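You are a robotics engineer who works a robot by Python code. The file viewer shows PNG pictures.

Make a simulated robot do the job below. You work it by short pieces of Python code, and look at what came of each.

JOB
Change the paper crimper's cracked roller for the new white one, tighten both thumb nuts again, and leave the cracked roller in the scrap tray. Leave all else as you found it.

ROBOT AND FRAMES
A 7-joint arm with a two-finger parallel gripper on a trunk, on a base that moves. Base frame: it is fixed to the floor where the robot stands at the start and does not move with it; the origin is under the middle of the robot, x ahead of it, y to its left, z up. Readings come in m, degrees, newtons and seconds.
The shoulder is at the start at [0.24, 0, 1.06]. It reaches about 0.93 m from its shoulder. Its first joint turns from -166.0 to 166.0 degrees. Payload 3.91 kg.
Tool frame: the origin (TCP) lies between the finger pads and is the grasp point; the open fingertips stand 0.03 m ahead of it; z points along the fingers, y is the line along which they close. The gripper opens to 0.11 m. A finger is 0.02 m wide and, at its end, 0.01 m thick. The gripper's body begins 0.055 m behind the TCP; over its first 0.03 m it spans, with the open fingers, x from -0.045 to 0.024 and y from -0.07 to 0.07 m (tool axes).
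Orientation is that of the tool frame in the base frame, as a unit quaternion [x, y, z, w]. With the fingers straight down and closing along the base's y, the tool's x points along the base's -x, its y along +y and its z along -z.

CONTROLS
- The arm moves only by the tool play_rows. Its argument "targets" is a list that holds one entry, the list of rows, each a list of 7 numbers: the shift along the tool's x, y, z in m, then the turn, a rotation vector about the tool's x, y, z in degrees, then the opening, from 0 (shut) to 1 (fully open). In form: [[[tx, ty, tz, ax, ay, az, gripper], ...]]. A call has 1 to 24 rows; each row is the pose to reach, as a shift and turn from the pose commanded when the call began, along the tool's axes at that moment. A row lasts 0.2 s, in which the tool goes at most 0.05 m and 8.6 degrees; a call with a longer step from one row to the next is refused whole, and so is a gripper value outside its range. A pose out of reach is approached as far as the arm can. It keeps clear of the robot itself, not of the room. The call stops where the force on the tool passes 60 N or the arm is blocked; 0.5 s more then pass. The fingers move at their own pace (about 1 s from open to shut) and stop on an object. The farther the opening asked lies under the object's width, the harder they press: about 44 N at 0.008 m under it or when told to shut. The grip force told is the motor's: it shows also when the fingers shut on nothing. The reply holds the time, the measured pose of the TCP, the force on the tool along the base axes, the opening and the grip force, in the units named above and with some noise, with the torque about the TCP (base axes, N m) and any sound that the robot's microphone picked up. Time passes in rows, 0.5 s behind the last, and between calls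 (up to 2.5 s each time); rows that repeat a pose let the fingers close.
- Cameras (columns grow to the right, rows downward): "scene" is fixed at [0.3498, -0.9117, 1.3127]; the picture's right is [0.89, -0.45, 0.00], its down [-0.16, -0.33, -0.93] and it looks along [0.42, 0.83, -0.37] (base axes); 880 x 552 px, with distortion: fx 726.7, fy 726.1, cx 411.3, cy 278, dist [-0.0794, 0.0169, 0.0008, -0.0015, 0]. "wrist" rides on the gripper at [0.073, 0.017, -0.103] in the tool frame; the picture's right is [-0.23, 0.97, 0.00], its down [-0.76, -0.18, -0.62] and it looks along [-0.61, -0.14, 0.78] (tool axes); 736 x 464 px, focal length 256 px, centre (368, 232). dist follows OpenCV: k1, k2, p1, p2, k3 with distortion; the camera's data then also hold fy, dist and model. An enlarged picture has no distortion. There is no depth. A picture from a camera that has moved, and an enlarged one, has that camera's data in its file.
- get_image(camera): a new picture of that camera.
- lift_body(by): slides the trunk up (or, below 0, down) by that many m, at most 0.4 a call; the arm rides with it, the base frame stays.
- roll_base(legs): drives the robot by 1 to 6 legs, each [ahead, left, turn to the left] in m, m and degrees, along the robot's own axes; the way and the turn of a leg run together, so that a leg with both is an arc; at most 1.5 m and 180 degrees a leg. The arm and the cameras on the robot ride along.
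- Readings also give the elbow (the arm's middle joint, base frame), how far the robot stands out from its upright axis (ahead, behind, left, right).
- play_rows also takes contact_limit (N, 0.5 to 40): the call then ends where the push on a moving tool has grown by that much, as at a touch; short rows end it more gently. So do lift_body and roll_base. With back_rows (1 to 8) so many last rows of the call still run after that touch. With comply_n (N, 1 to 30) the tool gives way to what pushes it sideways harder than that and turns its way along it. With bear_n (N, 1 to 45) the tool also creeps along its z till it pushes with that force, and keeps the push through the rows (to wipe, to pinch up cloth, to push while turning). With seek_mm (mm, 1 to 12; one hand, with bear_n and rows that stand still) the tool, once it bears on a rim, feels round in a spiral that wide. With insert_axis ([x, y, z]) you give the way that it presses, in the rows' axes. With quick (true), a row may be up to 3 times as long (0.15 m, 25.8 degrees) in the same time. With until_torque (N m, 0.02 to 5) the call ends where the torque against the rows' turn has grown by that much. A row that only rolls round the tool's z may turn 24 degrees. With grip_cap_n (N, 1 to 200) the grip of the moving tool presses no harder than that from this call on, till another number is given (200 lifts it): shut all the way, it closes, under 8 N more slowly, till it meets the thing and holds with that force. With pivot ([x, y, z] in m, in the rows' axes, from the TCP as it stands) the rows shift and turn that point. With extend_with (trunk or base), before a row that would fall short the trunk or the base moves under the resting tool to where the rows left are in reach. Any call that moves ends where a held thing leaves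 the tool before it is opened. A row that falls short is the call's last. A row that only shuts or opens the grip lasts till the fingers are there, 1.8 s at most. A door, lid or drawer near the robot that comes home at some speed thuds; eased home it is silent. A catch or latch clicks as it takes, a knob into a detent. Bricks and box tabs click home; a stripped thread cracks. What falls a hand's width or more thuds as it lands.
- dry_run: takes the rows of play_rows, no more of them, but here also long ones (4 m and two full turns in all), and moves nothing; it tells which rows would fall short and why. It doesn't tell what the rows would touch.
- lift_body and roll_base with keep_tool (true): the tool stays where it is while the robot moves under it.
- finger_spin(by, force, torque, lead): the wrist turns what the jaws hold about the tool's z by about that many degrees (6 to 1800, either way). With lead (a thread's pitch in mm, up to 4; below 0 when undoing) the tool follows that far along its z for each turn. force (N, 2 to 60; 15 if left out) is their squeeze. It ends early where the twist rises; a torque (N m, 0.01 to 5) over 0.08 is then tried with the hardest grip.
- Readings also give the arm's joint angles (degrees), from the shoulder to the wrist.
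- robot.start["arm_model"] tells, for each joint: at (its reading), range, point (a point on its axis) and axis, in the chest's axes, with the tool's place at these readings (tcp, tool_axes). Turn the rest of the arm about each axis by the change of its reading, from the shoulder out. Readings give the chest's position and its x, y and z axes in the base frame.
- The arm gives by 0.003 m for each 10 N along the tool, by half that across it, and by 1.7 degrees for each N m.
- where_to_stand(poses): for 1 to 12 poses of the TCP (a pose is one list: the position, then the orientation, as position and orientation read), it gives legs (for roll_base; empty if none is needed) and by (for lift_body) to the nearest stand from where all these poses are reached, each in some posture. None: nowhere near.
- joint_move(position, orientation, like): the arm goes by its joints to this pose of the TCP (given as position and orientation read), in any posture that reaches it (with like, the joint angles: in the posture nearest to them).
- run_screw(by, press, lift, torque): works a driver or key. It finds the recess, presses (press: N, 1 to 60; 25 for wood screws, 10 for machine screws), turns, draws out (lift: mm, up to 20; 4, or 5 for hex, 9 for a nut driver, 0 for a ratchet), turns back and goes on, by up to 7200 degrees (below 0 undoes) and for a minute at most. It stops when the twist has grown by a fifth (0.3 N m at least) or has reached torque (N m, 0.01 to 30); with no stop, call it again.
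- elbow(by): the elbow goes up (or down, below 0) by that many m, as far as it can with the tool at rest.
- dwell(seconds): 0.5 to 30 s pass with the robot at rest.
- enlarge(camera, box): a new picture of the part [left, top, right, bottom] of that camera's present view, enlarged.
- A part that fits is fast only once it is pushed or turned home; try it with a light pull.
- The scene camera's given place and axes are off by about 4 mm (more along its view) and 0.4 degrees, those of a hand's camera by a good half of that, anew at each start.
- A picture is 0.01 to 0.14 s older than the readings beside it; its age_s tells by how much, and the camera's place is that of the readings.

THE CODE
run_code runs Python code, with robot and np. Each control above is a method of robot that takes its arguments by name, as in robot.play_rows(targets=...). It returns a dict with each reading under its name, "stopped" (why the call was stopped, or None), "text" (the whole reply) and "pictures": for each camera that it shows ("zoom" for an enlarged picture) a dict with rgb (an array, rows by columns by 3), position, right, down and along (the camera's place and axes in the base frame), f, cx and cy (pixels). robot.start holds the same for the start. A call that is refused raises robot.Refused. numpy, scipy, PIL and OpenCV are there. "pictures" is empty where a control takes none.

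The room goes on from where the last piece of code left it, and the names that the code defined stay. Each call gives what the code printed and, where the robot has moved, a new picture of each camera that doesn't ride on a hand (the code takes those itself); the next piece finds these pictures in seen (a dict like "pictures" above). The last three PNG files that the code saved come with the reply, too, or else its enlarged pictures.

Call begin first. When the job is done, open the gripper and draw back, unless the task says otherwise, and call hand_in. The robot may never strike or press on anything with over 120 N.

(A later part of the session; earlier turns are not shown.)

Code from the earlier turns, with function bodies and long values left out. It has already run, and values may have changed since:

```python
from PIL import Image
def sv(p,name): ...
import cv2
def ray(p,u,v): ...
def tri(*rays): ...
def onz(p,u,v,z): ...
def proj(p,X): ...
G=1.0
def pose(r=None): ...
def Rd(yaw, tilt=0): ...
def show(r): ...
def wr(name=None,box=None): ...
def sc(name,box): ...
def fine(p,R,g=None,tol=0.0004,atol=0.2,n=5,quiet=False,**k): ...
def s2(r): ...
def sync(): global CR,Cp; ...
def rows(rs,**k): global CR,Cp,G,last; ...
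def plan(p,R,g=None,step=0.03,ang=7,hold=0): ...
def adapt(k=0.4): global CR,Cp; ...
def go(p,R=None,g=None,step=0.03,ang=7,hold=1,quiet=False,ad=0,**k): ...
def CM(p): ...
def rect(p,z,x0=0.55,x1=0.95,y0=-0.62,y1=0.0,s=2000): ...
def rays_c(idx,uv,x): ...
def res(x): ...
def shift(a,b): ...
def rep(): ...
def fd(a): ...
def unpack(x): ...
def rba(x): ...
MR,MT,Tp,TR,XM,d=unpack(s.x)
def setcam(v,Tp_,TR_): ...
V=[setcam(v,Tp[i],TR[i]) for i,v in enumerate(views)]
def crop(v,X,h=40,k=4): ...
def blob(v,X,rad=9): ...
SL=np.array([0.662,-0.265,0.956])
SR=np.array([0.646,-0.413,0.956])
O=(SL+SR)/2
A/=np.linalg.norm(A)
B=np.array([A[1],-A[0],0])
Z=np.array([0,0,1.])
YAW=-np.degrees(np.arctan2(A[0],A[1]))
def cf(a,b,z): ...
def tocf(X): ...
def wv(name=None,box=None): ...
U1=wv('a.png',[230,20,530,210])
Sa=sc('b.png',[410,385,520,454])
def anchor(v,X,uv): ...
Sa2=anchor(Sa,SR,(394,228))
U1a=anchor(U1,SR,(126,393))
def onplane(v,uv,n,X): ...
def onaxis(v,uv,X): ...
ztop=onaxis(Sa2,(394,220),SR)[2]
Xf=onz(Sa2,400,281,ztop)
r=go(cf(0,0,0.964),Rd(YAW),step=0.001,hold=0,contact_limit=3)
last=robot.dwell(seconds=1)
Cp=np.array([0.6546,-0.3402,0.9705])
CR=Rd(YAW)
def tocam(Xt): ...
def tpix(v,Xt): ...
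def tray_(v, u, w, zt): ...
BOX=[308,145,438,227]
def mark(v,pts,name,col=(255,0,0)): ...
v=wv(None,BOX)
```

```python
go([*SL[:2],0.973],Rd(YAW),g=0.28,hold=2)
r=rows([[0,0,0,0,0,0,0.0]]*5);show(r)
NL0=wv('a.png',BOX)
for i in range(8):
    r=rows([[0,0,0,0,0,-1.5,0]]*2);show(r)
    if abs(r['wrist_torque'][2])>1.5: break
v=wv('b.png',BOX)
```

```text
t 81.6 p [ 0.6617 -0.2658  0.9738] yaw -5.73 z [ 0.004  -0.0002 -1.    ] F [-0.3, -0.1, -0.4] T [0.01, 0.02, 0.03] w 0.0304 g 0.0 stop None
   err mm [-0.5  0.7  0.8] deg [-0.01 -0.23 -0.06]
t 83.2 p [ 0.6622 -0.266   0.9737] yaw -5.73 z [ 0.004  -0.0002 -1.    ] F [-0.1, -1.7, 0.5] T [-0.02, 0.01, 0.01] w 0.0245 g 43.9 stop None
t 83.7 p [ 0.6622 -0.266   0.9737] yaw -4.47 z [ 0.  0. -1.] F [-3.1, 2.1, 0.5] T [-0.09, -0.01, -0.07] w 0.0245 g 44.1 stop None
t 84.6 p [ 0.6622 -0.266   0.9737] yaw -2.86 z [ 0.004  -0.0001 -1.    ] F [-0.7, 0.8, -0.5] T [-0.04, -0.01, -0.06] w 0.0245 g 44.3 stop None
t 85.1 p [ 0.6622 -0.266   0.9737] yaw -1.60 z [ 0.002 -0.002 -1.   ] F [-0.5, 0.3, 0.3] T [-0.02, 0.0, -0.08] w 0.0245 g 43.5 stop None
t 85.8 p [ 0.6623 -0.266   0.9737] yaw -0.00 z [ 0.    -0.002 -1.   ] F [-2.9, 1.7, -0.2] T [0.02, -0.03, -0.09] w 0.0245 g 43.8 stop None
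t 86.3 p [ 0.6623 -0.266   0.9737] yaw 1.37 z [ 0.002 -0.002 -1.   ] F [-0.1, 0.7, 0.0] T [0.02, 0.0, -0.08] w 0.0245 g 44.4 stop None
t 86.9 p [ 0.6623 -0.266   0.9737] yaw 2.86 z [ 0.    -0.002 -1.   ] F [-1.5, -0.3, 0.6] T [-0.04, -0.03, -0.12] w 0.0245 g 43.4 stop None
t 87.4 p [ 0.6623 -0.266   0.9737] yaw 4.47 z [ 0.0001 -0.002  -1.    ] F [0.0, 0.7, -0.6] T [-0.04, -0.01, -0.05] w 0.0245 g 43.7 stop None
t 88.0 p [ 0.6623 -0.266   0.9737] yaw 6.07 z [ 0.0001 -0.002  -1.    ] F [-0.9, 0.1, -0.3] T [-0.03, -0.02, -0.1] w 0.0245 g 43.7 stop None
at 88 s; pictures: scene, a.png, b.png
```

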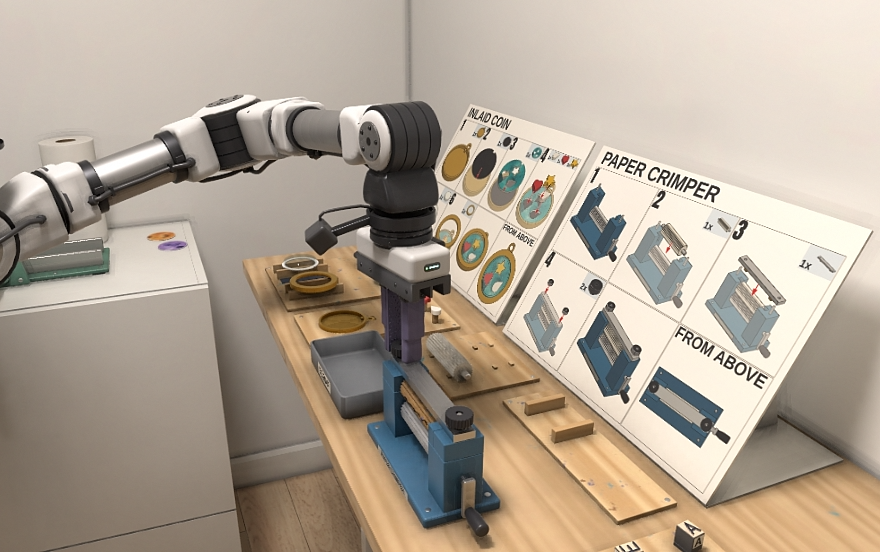

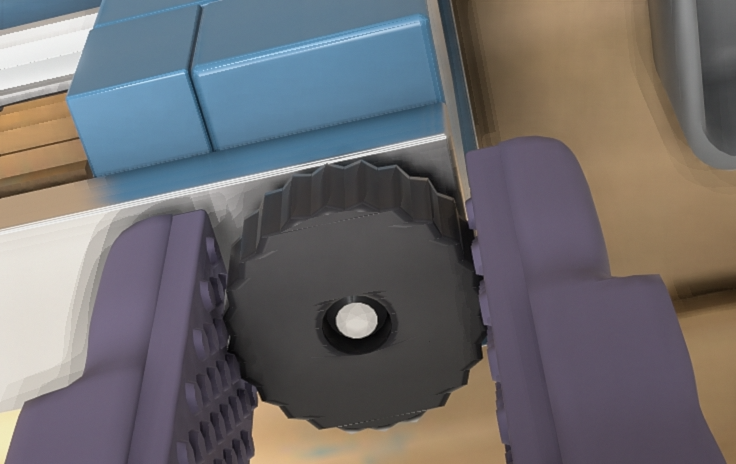

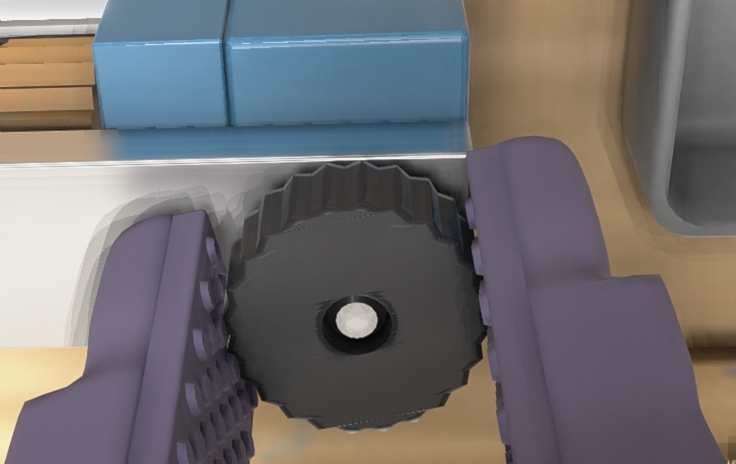

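```python
def spin(**k):
    global last,G
    last=robot.finger_spin(**k); G=last['gripper_width']/0.11
    show(last); print([l for l in last['text'].split('\n') if not any(l.startswith(x) for x in ('clock','position','orientation','force','wrist_t','gripper_w','grasp_f','elbow','trunk','robot x','stands','chest'))])
    sync(); return last
Sn0=sc('b.png',[350,310,460,379])
spin(by=-360,force=20,torque=0.3,lead=-1)
v=wv('a.png',BOX); Sn1=sc('c.png',[350,310,460,379])
```

```text
t 111.7 p [ 0.662  -0.2664  0.9733] yaw -173.35 z [ 0.0001 -0.002  -1.    ] F [0.1, 0.2, 0.3] T [0.01, 0.01, 0.01] w 0.0392 g 0.0 stop None
['mean force: [-0.02, 0.09, -0.16]', 'joint angles: [-20.2, 112.8, 91.4, 100.9, 67.7, 84.5, -86.0]', 'fingers rolled: -360.0', 'strokes: 3']
at 112 s; pictures: scene, b.png, a.png, c.png
```

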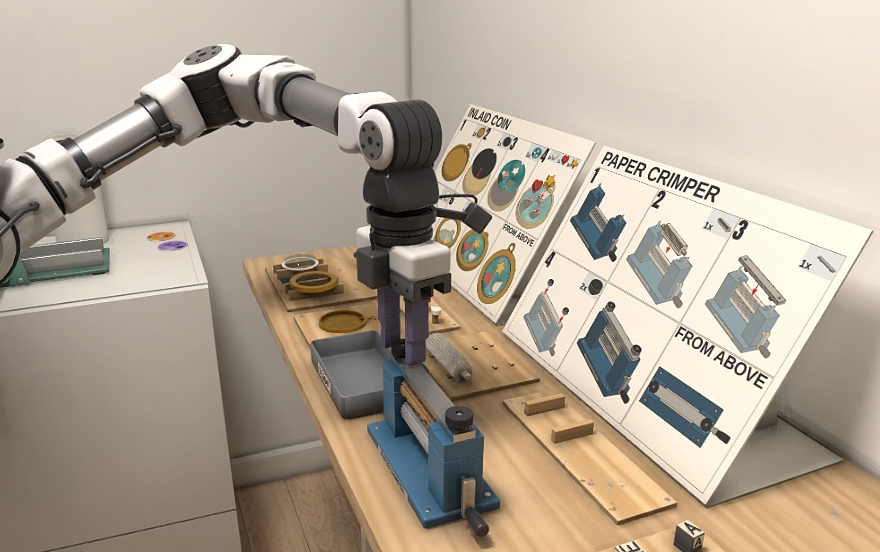

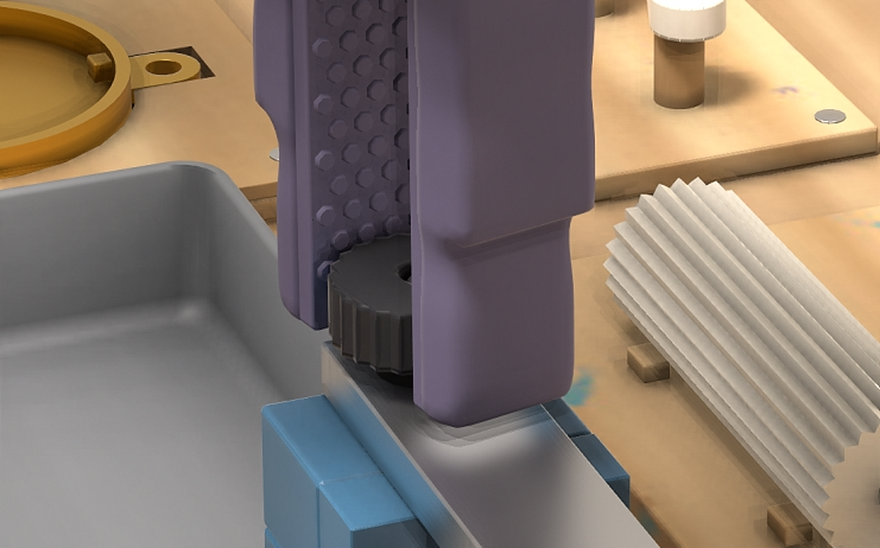

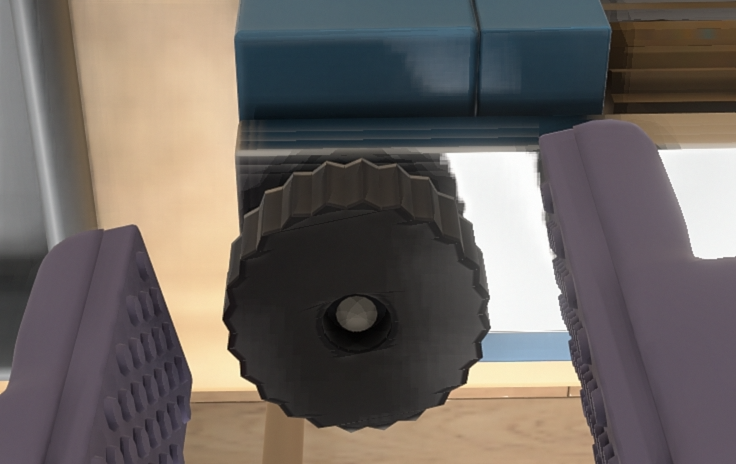

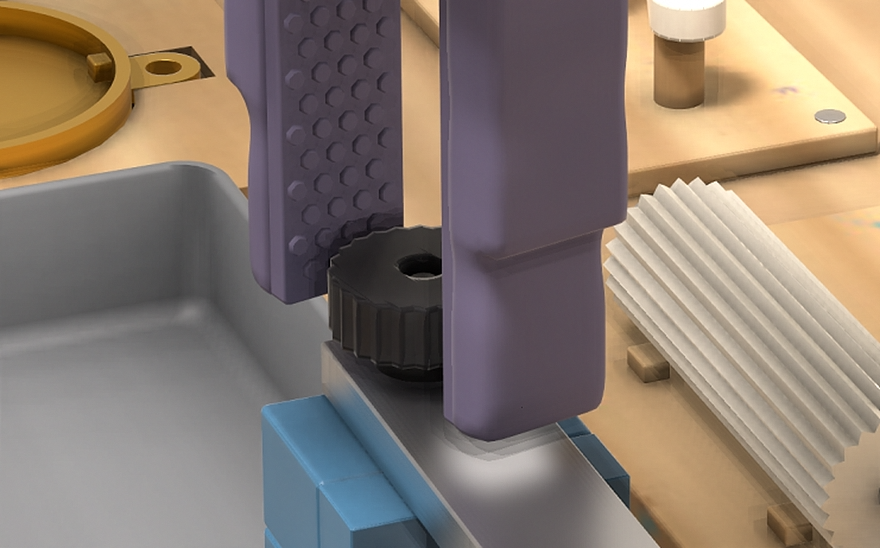

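```python
spin(by=-1800,force=20,torque=0.3,lead=-1)
v=wv('a.png',BOX); Sn1=sc('c.png',[350,310,460,379])
```

```text
t 181.6 p [ 0.662  -0.2662  0.9758] yaw -102.82 z [ 0.0047  0.0037 -1.    ] F [0.2, -0.1, 0.1] T [0.0, -0.03, 0.0] w 0.0392 g 0.0 stop None
['mean force: [-0.06, 0.11, 0.06]', 'joint angles: [-18.8, 123.9, 100.5, 100.6, 57.7, 75.6, -151.5]', 'fingers rolled: -970.0', 'strokes: 6']
at 182 s; pictures: scene, a.png, c.png
```

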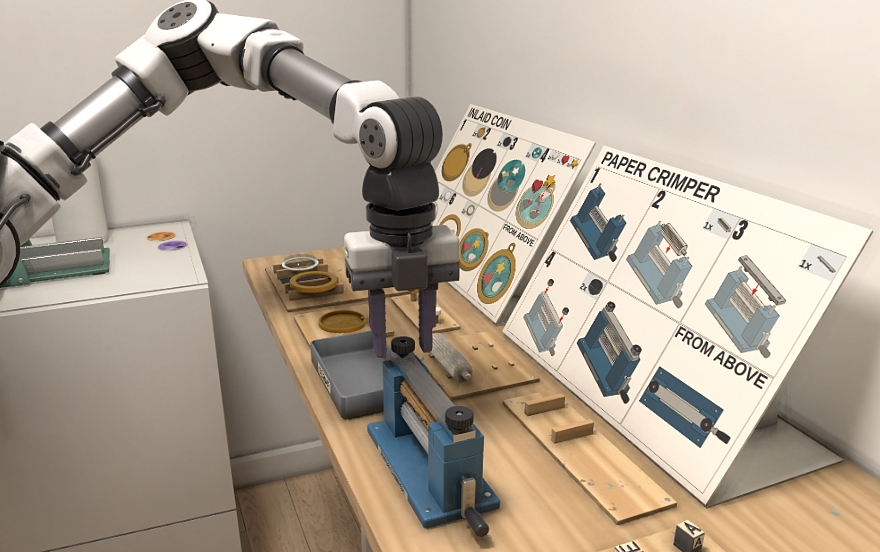

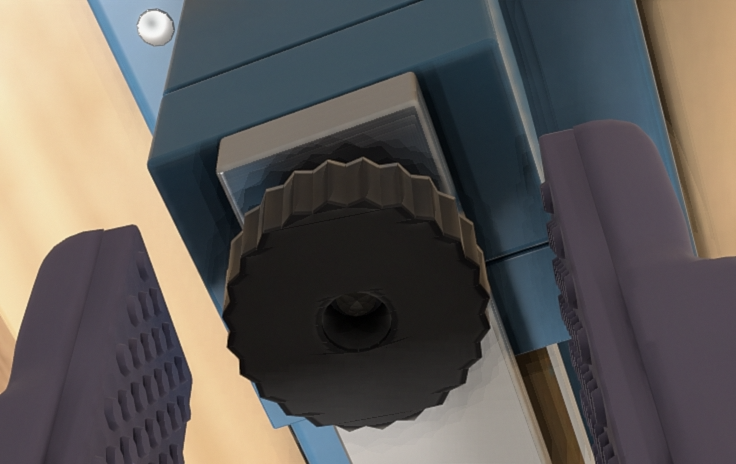

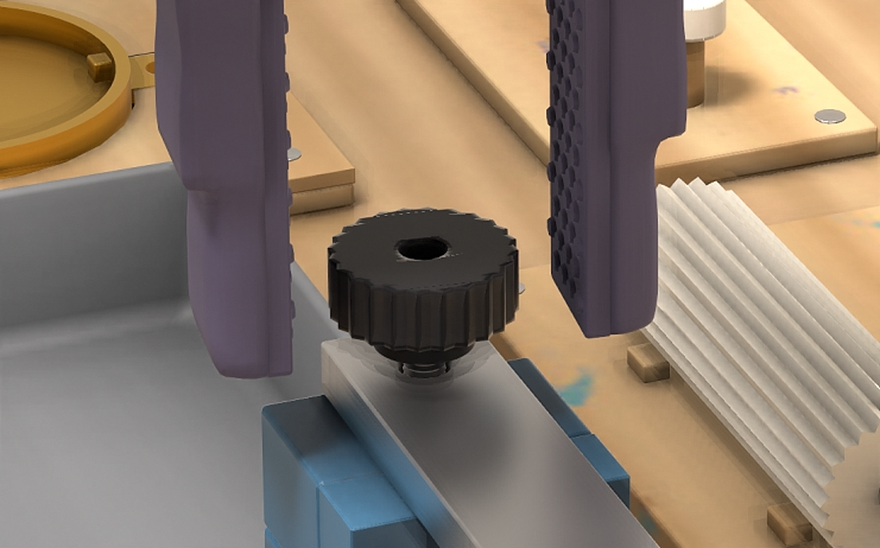

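```python
spin(by=-1800,force=20,torque=0.3,lead=-1); print(last['text'])
v=wv('a.png',BOX); Sn1=sc('c.png',[350,310,460,379])
```

```text
t 198.2 p [ 0.6625 -0.2669  0.9819] yaw -102.82 z [ 0.0075  0.0034 -1.    ] F [0.0, -0.6, 0.1] T [-0.01, 0.01, 0.02] w 0.0251 g 16.7 stop it has come off its thread and is still held
['joint angles: [-19.7, 119.6, 95.6, 100.5, 61.9, 80.1, -153.9]', 'fingers rolled: -180.0', 'strokes: 2', 'stopped: it has come off its thread and is still held']
clock: 198.2
position: [0.6625, -0.2669, 0.9819]
orientation: [0.782, 0.624, 0.004, 0.001]
force: [0.0, -0.6, 0.1]
wrist_torque: [-0.01, 0.01, 0.02]
gripper_width: 0.0251
grasp_force: 16.7
joint angles: [-19.7, 119.6, 95.6, 100.5, 61.9, 80.1, -153.9]
elbow: [0.5485, 0.0728, 1.2344]
trunk travel left (down, up): [-0.573, 0.109]
robot x, y, heading: [-0.0034, -0.0021, 0.1]
stands out: [0.721, 0.34, 0.34, 0.34]
chest position: [0.1412, 0.0001, 1.0582]
chest axes: [[1.0, 0.0, 0.0], [0.0, 1.0, 0.0], [0.0, 0.0, 1.0]]
fingers rolled: -180.0
strokes: 2
stopped: it has come off its thread and is still held
at 198 s; pictures: scene, a.png, c.png
```

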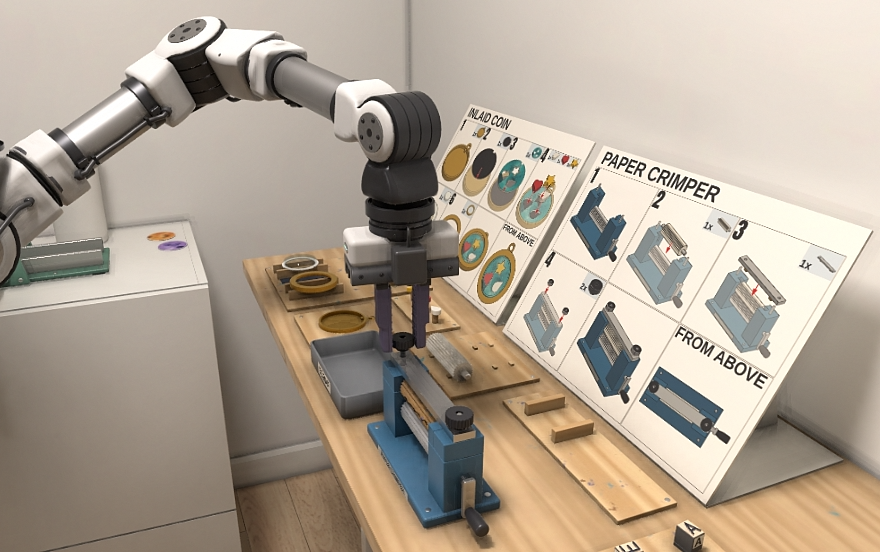

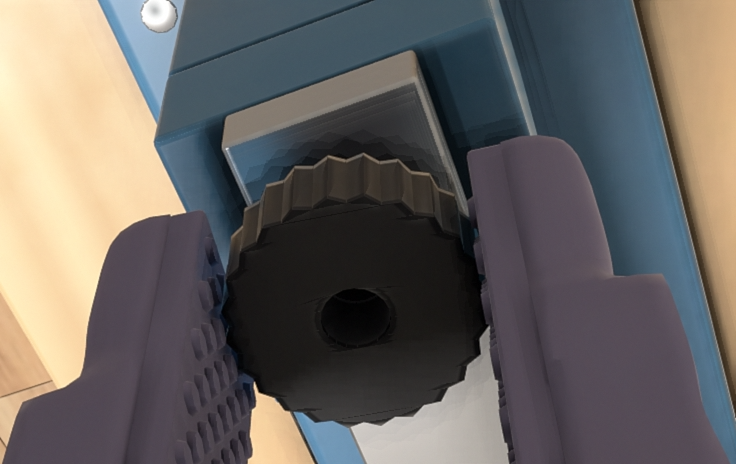

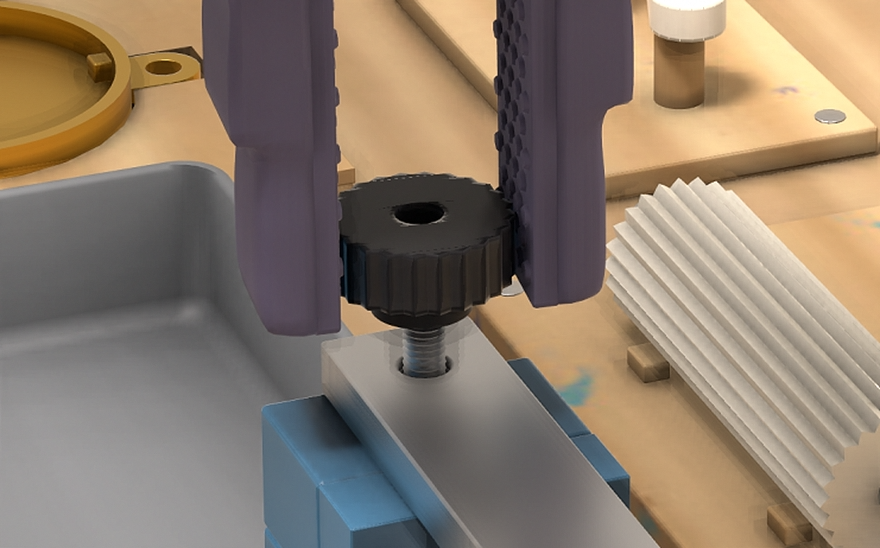

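```python
G=0.0
r=rows([[0,0,0,0,0,0,0]]*2);show(r)
Cp=np.array([*SL[:2],0.982])
r=go([*SL[:2],1.0],CR,step=0.003,contact_limit=8)
r=go([*SL[:2],1.03],CR)
def ortho(v,z,a0,a1,b0,b1,s=3000,grid=0.02):
    aa,bb=np.meshgrid(np.arange(a0,a1,1/s),np.arange(b0,b1,1/s))
    P=O+aa.reshape(-1,1)*A+bb.reshape(-1,1)*B+z*Z
    uv=proj(v,P).astype(np.float32)
    im=cv2.remap(v['rgb'],uv[:,0].reshape(aa.shape),uv[:,1].reshape(aa.shape),cv2.INTER_CUBIC)
    if grid:
        ov=im.copy()
        for a in np.arange(np.ceil(a0/grid-1e-6)*grid,a1,grid):
            x=int(round((a-a0)*s));cv2.line(ov,(x,0),(x,im.shape[0]),(255,0,0),1);cv2.putText(im,'%d'%round(a*1000),(x+2,12),0,0.4,(255,0,0),1);cv2.putText(ov,'%d'%round(a*1000),(x+2,12),0,0.4,(255,0,0),1)
        for b in np.arange(np.ceil(b0/grid-1e-6)*grid,b1,grid):
            y=int(round((b-b0)*s));cv2.line(ov,(0,y),(im.shape[1],y),(255,0,0),1);cv2.putText(im,'%d'%round(b*1000),(2,y-2),0,0.4,(255,0,0),1);cv2.putText(ov,'%d'%round(b*1000),(2,y-2),0,0.4,(255,0,0),1)
        im=cv2.addWeighted(im,0.7,ov,0.3,0)
    return im
Image.fromarray(np.vstack([ortho(V[i],0.855,-0.14,0.26,0.08,0.26,2500) for i in (10,9)])).save('a.png')
Image.fromarray(np.vstack([ortho(V[i],0.855,-0.14,0.26,0.08,0.26,2500) for i in (5,0)])).save('b.png')
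```

```text
t 198.9 p [ 0.6626 -0.267   0.9818] yaw -102.82 z [ 0.0075  0.0034 -1.    ] F [-0.2, -0.8, 0.3] T [0.02, 0.0, 0.02] w 0.0248 g 42.2 stop None
t 200.7 p [ 0.6615 -0.2672  1.0002] yaw -102.82 z [ 0.0075  0.0034 -1.    ] F [-0.6, 0.7, 0.0] T [0.04, -0.03, 0.03] w 0.0248 g 42.1 stop None
   err mm [-0.7 -0.7  0.2] deg [0. 0. 0.]
t 201.5 p [ 0.6616 -0.2665  1.029 ] yaw -102.82 z [ 0.0075  0.0034 -1.    ] F [0.7, 0.1, 0.6] T [0.01, 0.02, 0.0] w 0.0248 g 42.4 stop None
   err mm [-0.6 -0.  -1. ] deg [0. 0. 0.]
at 201 s; pictures: scene, a.png, b.png
```

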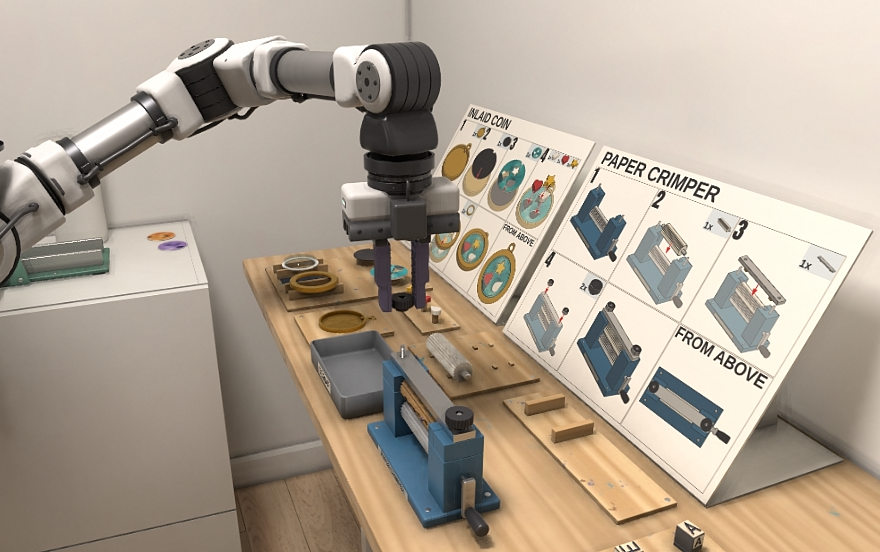

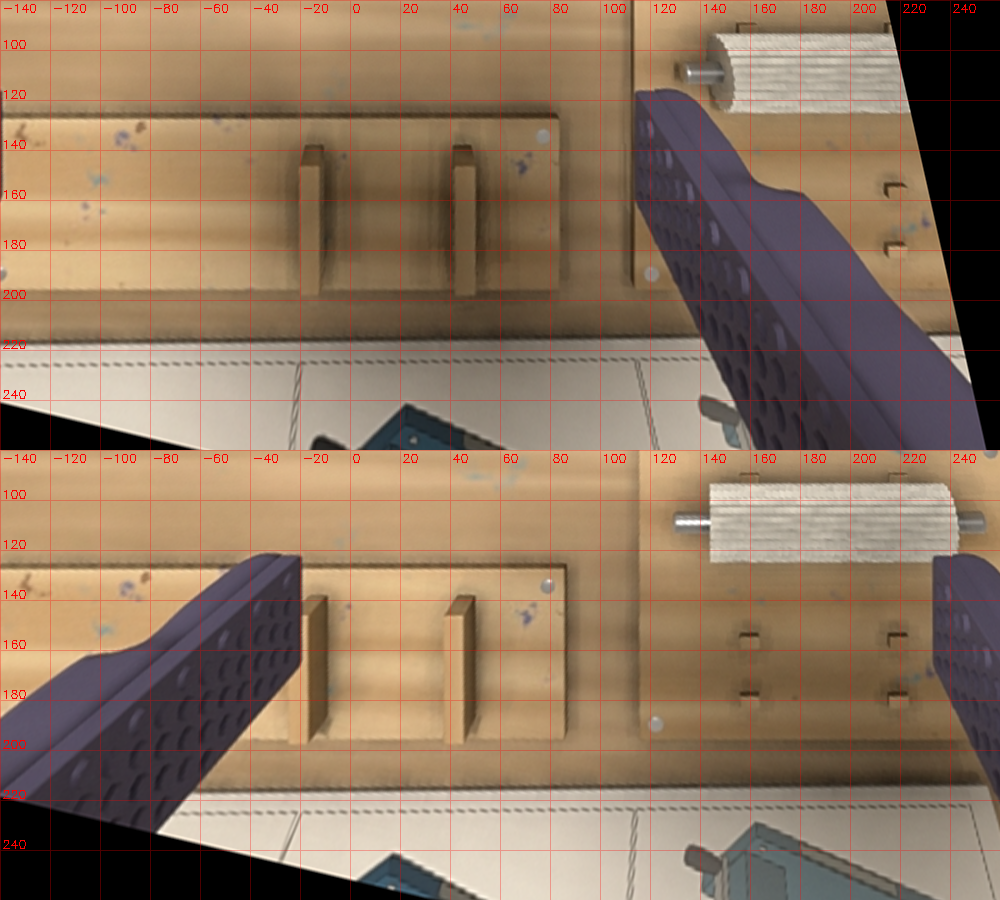

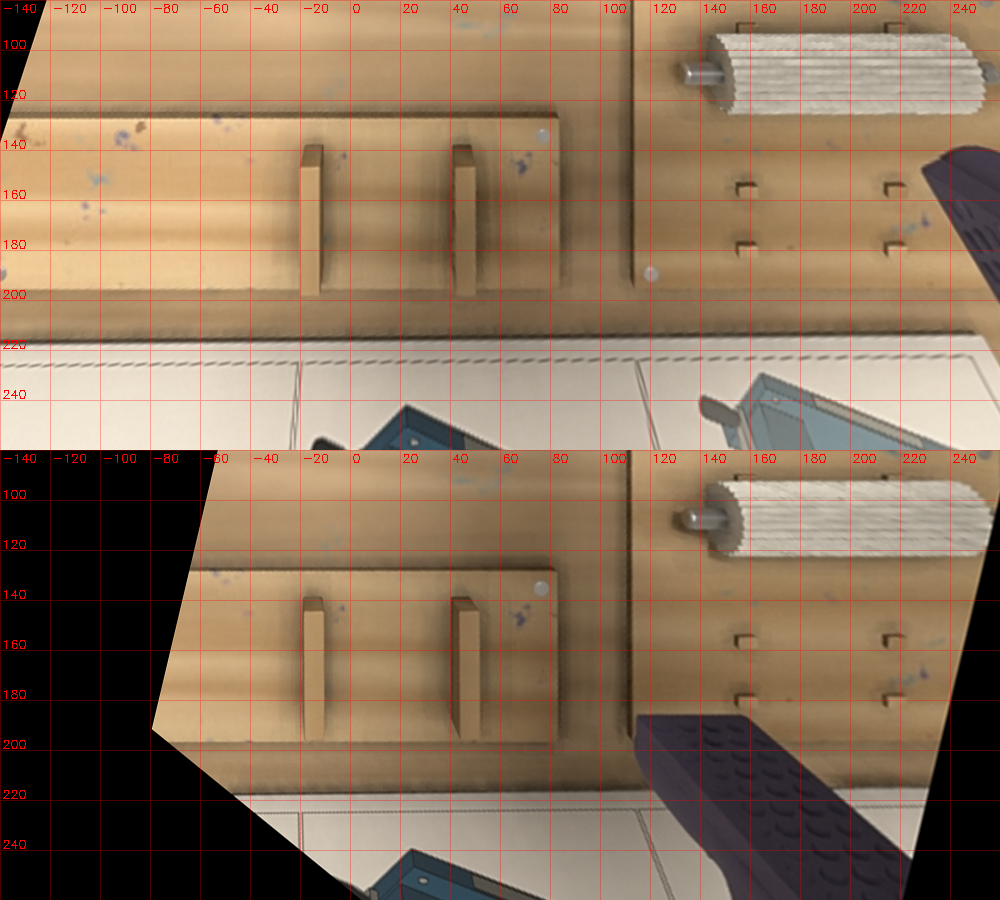

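```python
Sfull=dict(robot.start['pictures']['scene']);Sfull['position']=Sa2['position']
for uv in [(505,334),(603,147)]: print(tocf(onplane(Sfull,uv,A,cf(0.255,0,0))))
for uv in [(708,505),(876,230)]: print(tocf(onplane(Sfull,uv,A,cf(-0.145,0,0))))
print(tocf(onz(Sfull,708,505,0.846)),tocf(onz(Sfull,505,334,0.846)))
go([*SL[:2],1.03],Rd(174),ang=8,ad=0.3)
go(cf(0.03,0.02,1.03),Rd(84),ang=8,ad=0.3)
go(cf(-0.06,0.10,1.03),Rd(YAW),ang=8,ad=0.3)
NLp=cf(-0.108,0.147,0)
r=go(NLp+0.93*Z,Rd(YAW),ad=0.3);print(r['joint angles'])
v=wv('a.png')
```

```text
[0.255  0.2256 0.8467]
[0.255  0.3678 1.1149]
[-0.145   0.2558  0.8252]
[-0.145   0.4129  1.1077]
[-0.1641  0.2345  0.846 ] [0.2563 0.2263 0.846 ]
t 204.0 p [ 0.6619 -0.2674  1.0304] yaw 173.81 z [ 0.0001  0.002  -1.    ] F [-0.8, 0.0, -0.6] T [-0.03, 0.01, 0.0] w 0.0248 g 42.3 stop None
   err mm [-0.3 -0.9  0.4] deg [ 0.11 -0.01  0.19]
t 206.9 p [ 0.6777 -0.3149  1.0303] yaw 83.92 z [-0.004   0.0045 -1.    ] F [-0.4, -0.1, -0.1] T [0.01, 0.02, -0.01] w 0.0248 g 42.4 stop None
   err mm [ 0.  -2.7  0.3] deg [-0.26 -0.23  0.08]
t 209.8 p [ 0.7475 -0.4094  1.03  ] yaw -5.73 z [-0.0041 -0.0018 -1.    ] F [-0.2, -0.2, 0.5] T [-0.03, -0.01, 0.01] w 0.0248 g 42.2 stop None
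   err mm [-0.7  0.4  0. ] deg [ 0.13  0.22 -0.06]
t 211.4 p [ 0.7911 -0.46    0.9302] yaw -5.50 z [ 0.  0. -1.] F [0.3, -1.1, 0.0] T [-0.03, 0.03, 0.0] w 0.0248 g 42.7 stop None
   err mm [1.  2.3 0.2] deg [ 0.    0.   -0.29]
[32.1, 96.0, 87.9, 15.4, 90.4, 96.4, 138.0]
at 211 s; pictures: scene, a.png
```

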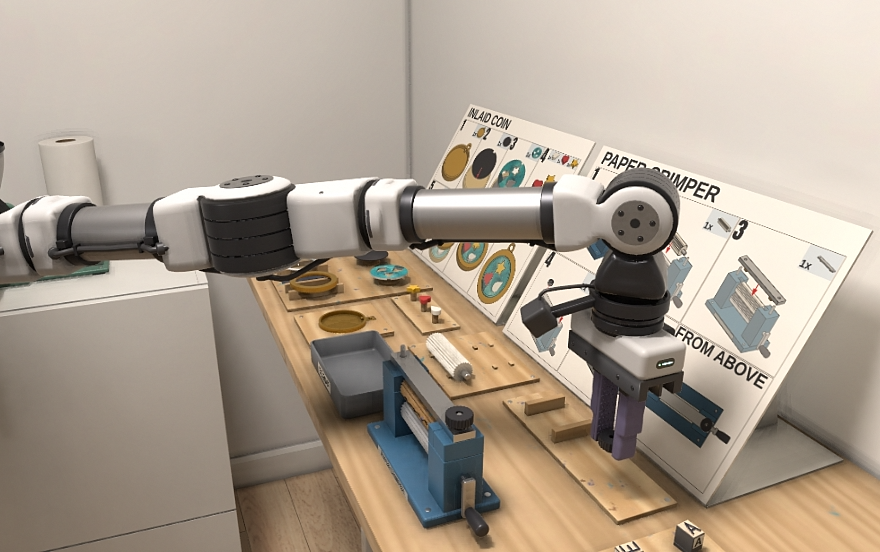

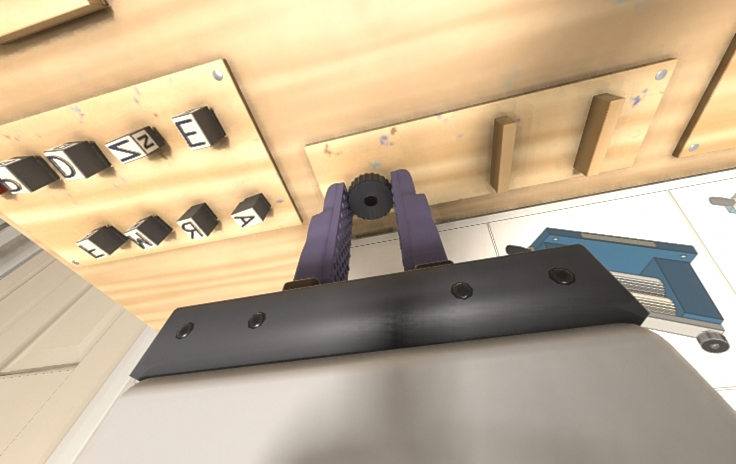

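```python
r=go(NLp+0.895*Z,Rd(YAW),step=0.01,contact_limit=6)
r=go(NLp+0.878*Z,Rd(YAW),step=0.001,hold=0,contact_limit=2.5)
last=robot.dwell(seconds=0.6);print(last['position'],last['mean force'],last['joint angles'])
v=wv('a.png',BOX); s_=sc('b.png',[560,440,670,509])
```

```text
t 213.3 p [ 0.79   -0.4617  0.8954] yaw -6.07 z [-0.002   0.0001 -1.    ] F [1.3, 0.2, -0.2] T [0.0, -0.04, -0.02] w 0.0248 g 42.6 stop None
   err mm [-0.1  0.6  0.4] deg [0.01 0.11 0.28]
t 216.8 p [ 0.7902 -0.4621  0.8827] yaw -6.07 z [-0.002   0.0001 -1.    ] F [0.1, 0.6, 1.2] T [-0.01, -0.02, 0.0] w 0.0248 g 42.0 stop stopped in row 15: the force on the tool changed by as much as was asked; the commanded pose now lies on the row's line, as far along as the tool got
   err mm [0.1 0.2 4.7] deg [0.01 0.11 0.28]
[0.7901, -0.4622, 0.8827] [0.02, 0.04, 0.43] [28.2, 92.2, 88.3, 23.6, 90.6, 92.8, 134.2]
at 217 s; pictures: scene, a.png, b.png
```

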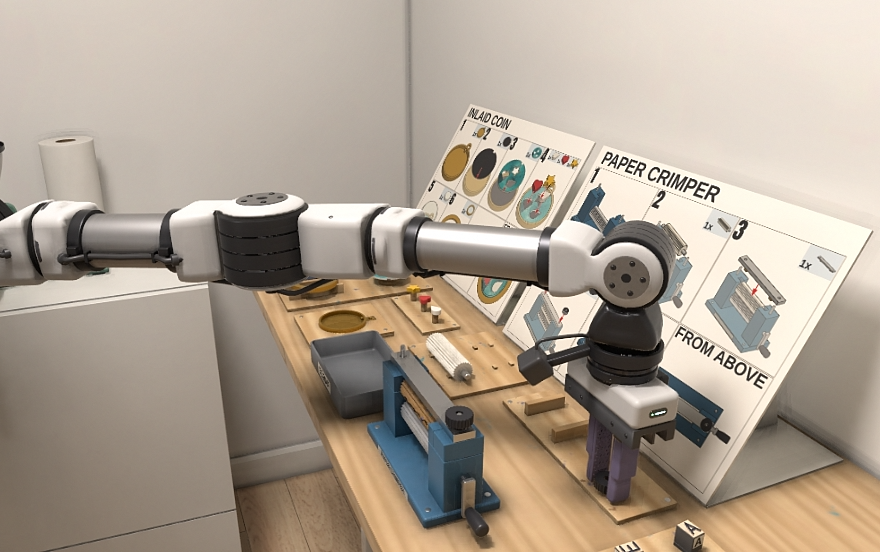

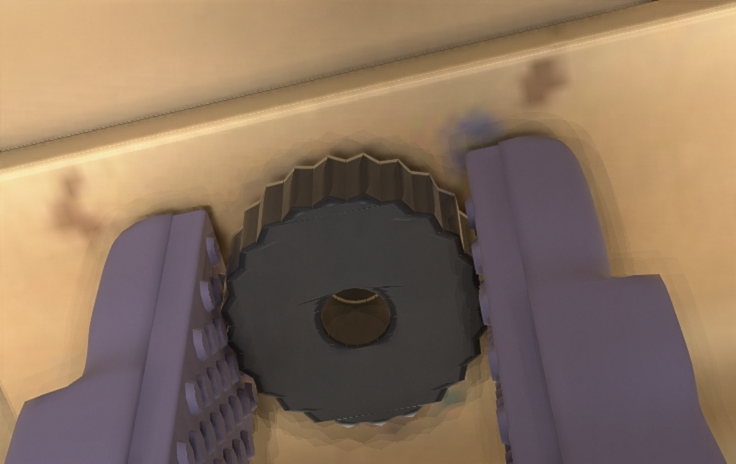

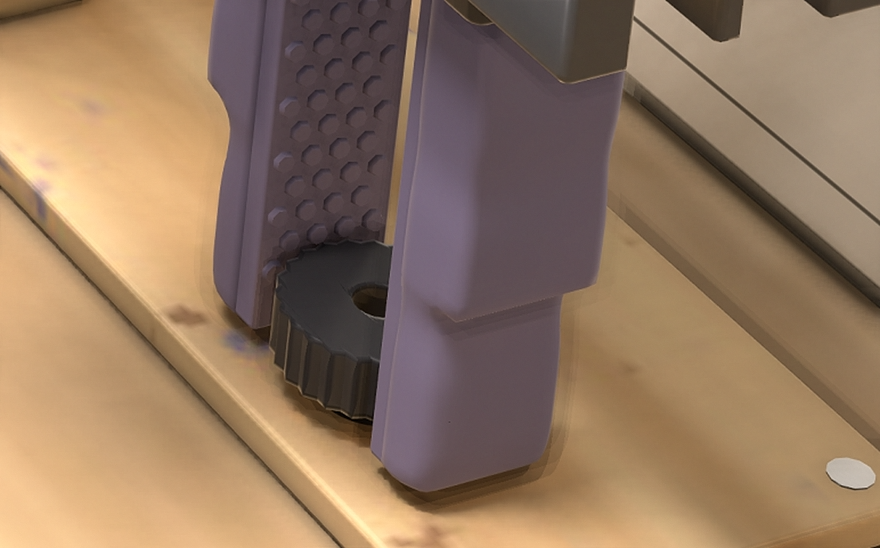

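```python
Cp=np.array([*NLp[:2],0.8828]);CR=Rd(YAW)
NL_rel=Cp.copy()
r=rows([[0,0,0,0,0,0,0.36]]*4);show(r)
go(NLp+0.92*Z,Rd(YAW),step=0.01)
v=wv('a.png',BOX)
go(cf(-0.095,0.12,1.01),Rd(YAW),ad=0.2)
go([*SR[:2],1.01],Rd(YAW),ad=0.2)
go([*SR[:2],0.99],Rd(YAW),ad=0.2)
v=wv(None,BOX); mark(v,tpix(v,[0,0,v['T'][0][2]-SR[2]]),'b.png');print(last['joint angles'])
```

```text
t 218.8 p [ 0.7902 -0.4621  0.8827] yaw -6.07 z [-0.002   0.0001 -1.    ] F [-0.4, -0.2, -0.2] T [0.0, 0.0, 0.04] w 0.0398 g 0.2 stop None
t 220.2 p [ 0.7899 -0.4617  0.9217] yaw -6.19 z [-0.002   0.0001 -1.    ] F [-0.1, 0.4, 0.4] T [-0.04, 0.01, -0.03] w 0.0398 g 0.1 stop None
   err mm [-0.2  0.6  1.7] deg [0.01 0.11 0.4 ]
t 221.5 p [ 0.7647 -0.4484  1.0106] yaw -6.07 z [-0.002   0.0001 -1.    ] F [0.3, 0.0, -0.1] T [-0.05, 0.0, 0.03] w 0.0398 g 0.1 stop None
   err mm [ 0.1 -1.8  0.6] deg [0.01 0.11 0.28]
t 223.1 p [ 0.6468 -0.4124  1.0102] yaw -5.84 z [ 0.  0. -1.] F [-0.2, 0.0, -0.1] T [0.02, -0.01, -0.02] w 0.0398 g 0.1 stop None
   err mm [-0.5  1.1  0.2] deg [0.   0.   0.05]
t 223.7 p [ 0.6472 -0.4132  0.9894] yaw -5.96 z [ 0.  0. -1.] F [1.1, 0.5, -0.4] T [-0.01, -0.02, 0.02] w 0.0398 g 0.0 stop None
   err mm [-0.1  0.3 -0.6] deg [0.   0.   0.17]
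[4.3, 101.9, 83.4, 80.4, 79.4, 98.3, 99.9]
at 224 s; pictures: scene, a.png, b.png
```

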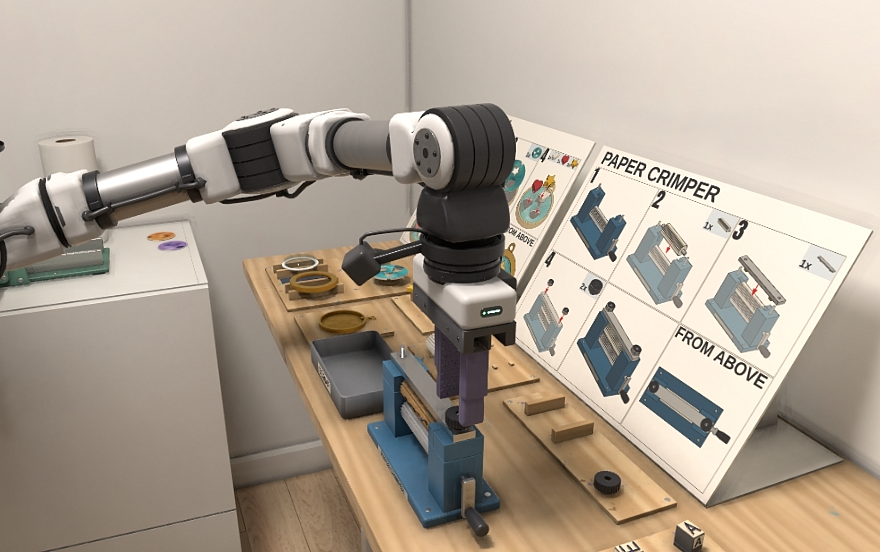

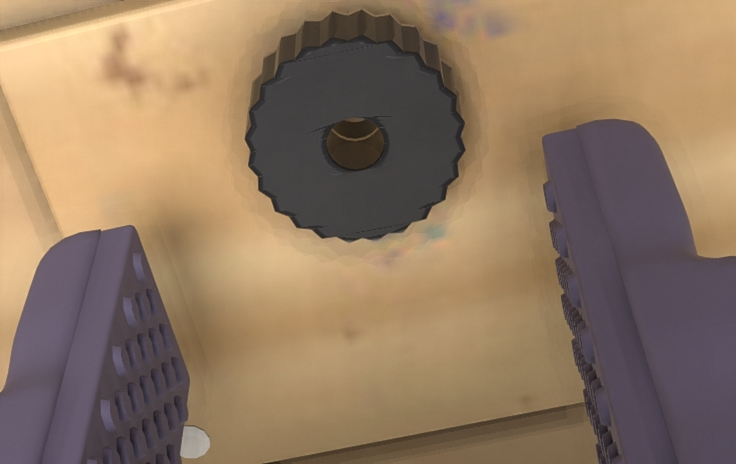

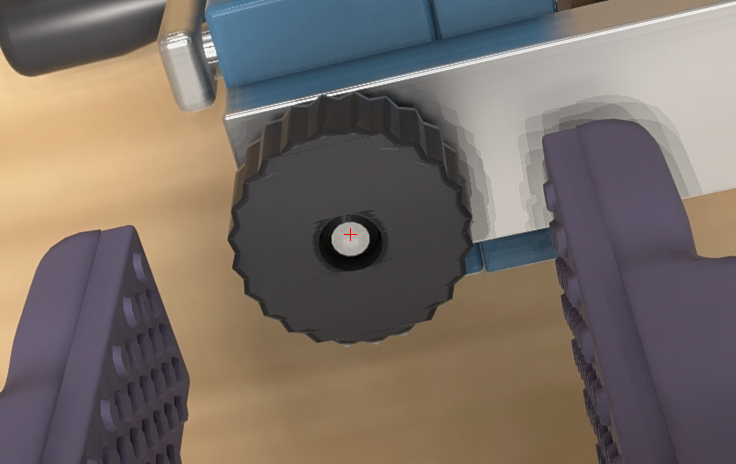

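```python
go([*SR[:2],0.973],Rd(YAW),step=0.005,contact_limit=5)
r=rows([[0,0,0,0,0,0,0.28]]*2)
v=wv(None,BOX); mark(v,[(357,320)],'a.png')
r=rows([[0,0,0,0,0,0,0.0]]*4);show(r)
NR0=wv('b.png',BOX)
```

```text
t 224.9 p [ 0.6456 -0.4136  0.9722] yaw -5.96 z [ 0.  0. -1.] F [-0.6, -0.1, 0.8] T [0.01, 0.01, 0.02] w 0.0398 g 0.1 stop None
   err mm [-1.7 -0.1 -0.8] deg [0.   0.   0.17]
t 227.1 p [ 0.6458 -0.414   0.973 ] yaw -5.96 z [-0.0001 -0.002  -1.    ] F [-0.5, -2.7, -0.1] T [-0.07, 0.01, 0.02] w 0.0247 g 43.5 stop None
at 227 s; pictures: scene, a.png, b.png
```

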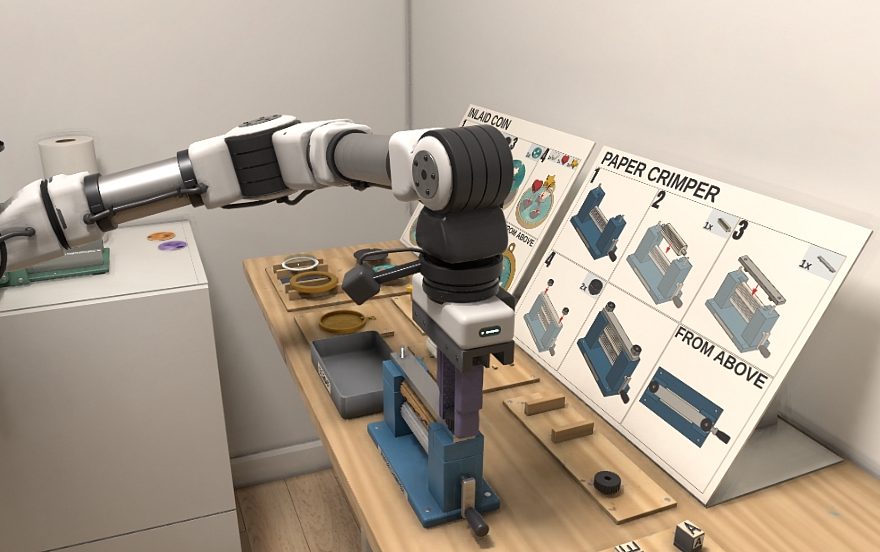

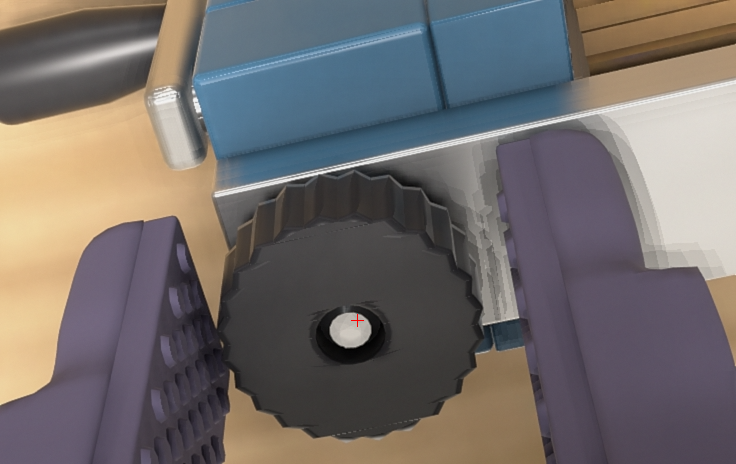

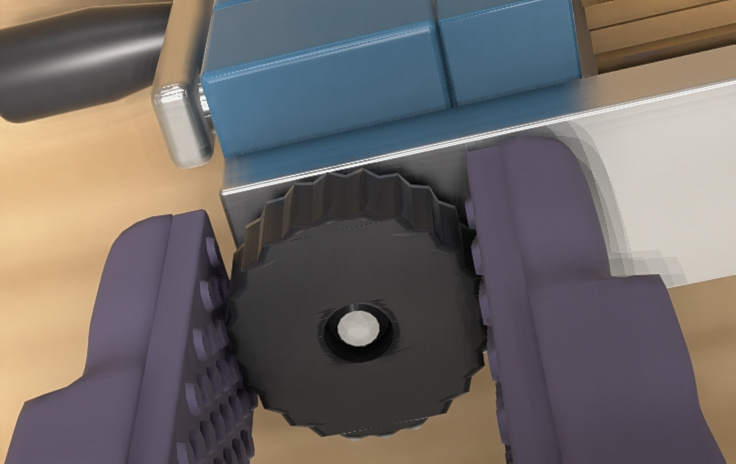

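```python
r=rows([[0,0,0,0,0,0,0.28]]*2)
go(Cp+np.array([0.0007,-0.0004,0]),CR,hold=2)
r=rows([[0,0,0,0,0,0,0.0]]*4);show(r)
NR0=wv(None,BOX); mark(NR0,[(357,320)],'a.png')
for i in range(3):
    r=spin(by=-1800,force=20,torque=0.3,lead=-1)
    if r['stopped']: break
v=wv('b.png',BOX); s_=sc('c.png',[410,375,520,444])
```

```text
t 228.9 p [ 0.6487 -0.4127  0.9728] yaw -5.96 z [-0.0001 -0.002  -1.    ] F [1.1, 0.2, -0.2] T [-0.02, 0.02, -0.01] w 0.0309 g 0.0 stop None
   err mm [ 0.7  1.2 -0.2] deg [ 0.11 -0.01  0.17]
t 230.3 p [ 0.6487 -0.413   0.9729] yaw -5.96 z [ 0.0018 -0.0041 -1.    ] F [-0.7, -0.6, 1.1] T [-0.06, 0.01, -0.03] w 0.0246 g 43.8 stop None
t 290.6 p [ 0.6472 -0.4146  0.976 ] yaw -106.01 z [-0.012  -0.004  -0.9999] F [0.2, -0.3, -0.1] T [0.0, 0.0, -0.01] w 0.0389 g 0.0 stop None
['mean force: [0.08, -0.09, 0.27]', 'joint angles: [5.1, 115.9, 102.8, 80.7, 61.4, 82.7, -154.9]', 'fingers rolled: -980.0', 'strokes: 6']
t 333.2 p [ 0.6479 -0.4136  0.9809] yaw -105.28 z [-0.0103 -0.0129 -0.9999] F [-0.1, 0.6, 0.6] T [0.01, -0.02, 0.0] w 0.025 g 16.9 stop it has come off its thread and is still held
['joint angles: [4.1, 113.7, 99.1, 81.0, 64.6, 84.8, -156.9]', 'fingers rolled: -540.0', 'strokes: 4', 'stopped: it has come off its thread and is still held']
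at 333 s; pictures: scene, a.png, b.png, c.png
```

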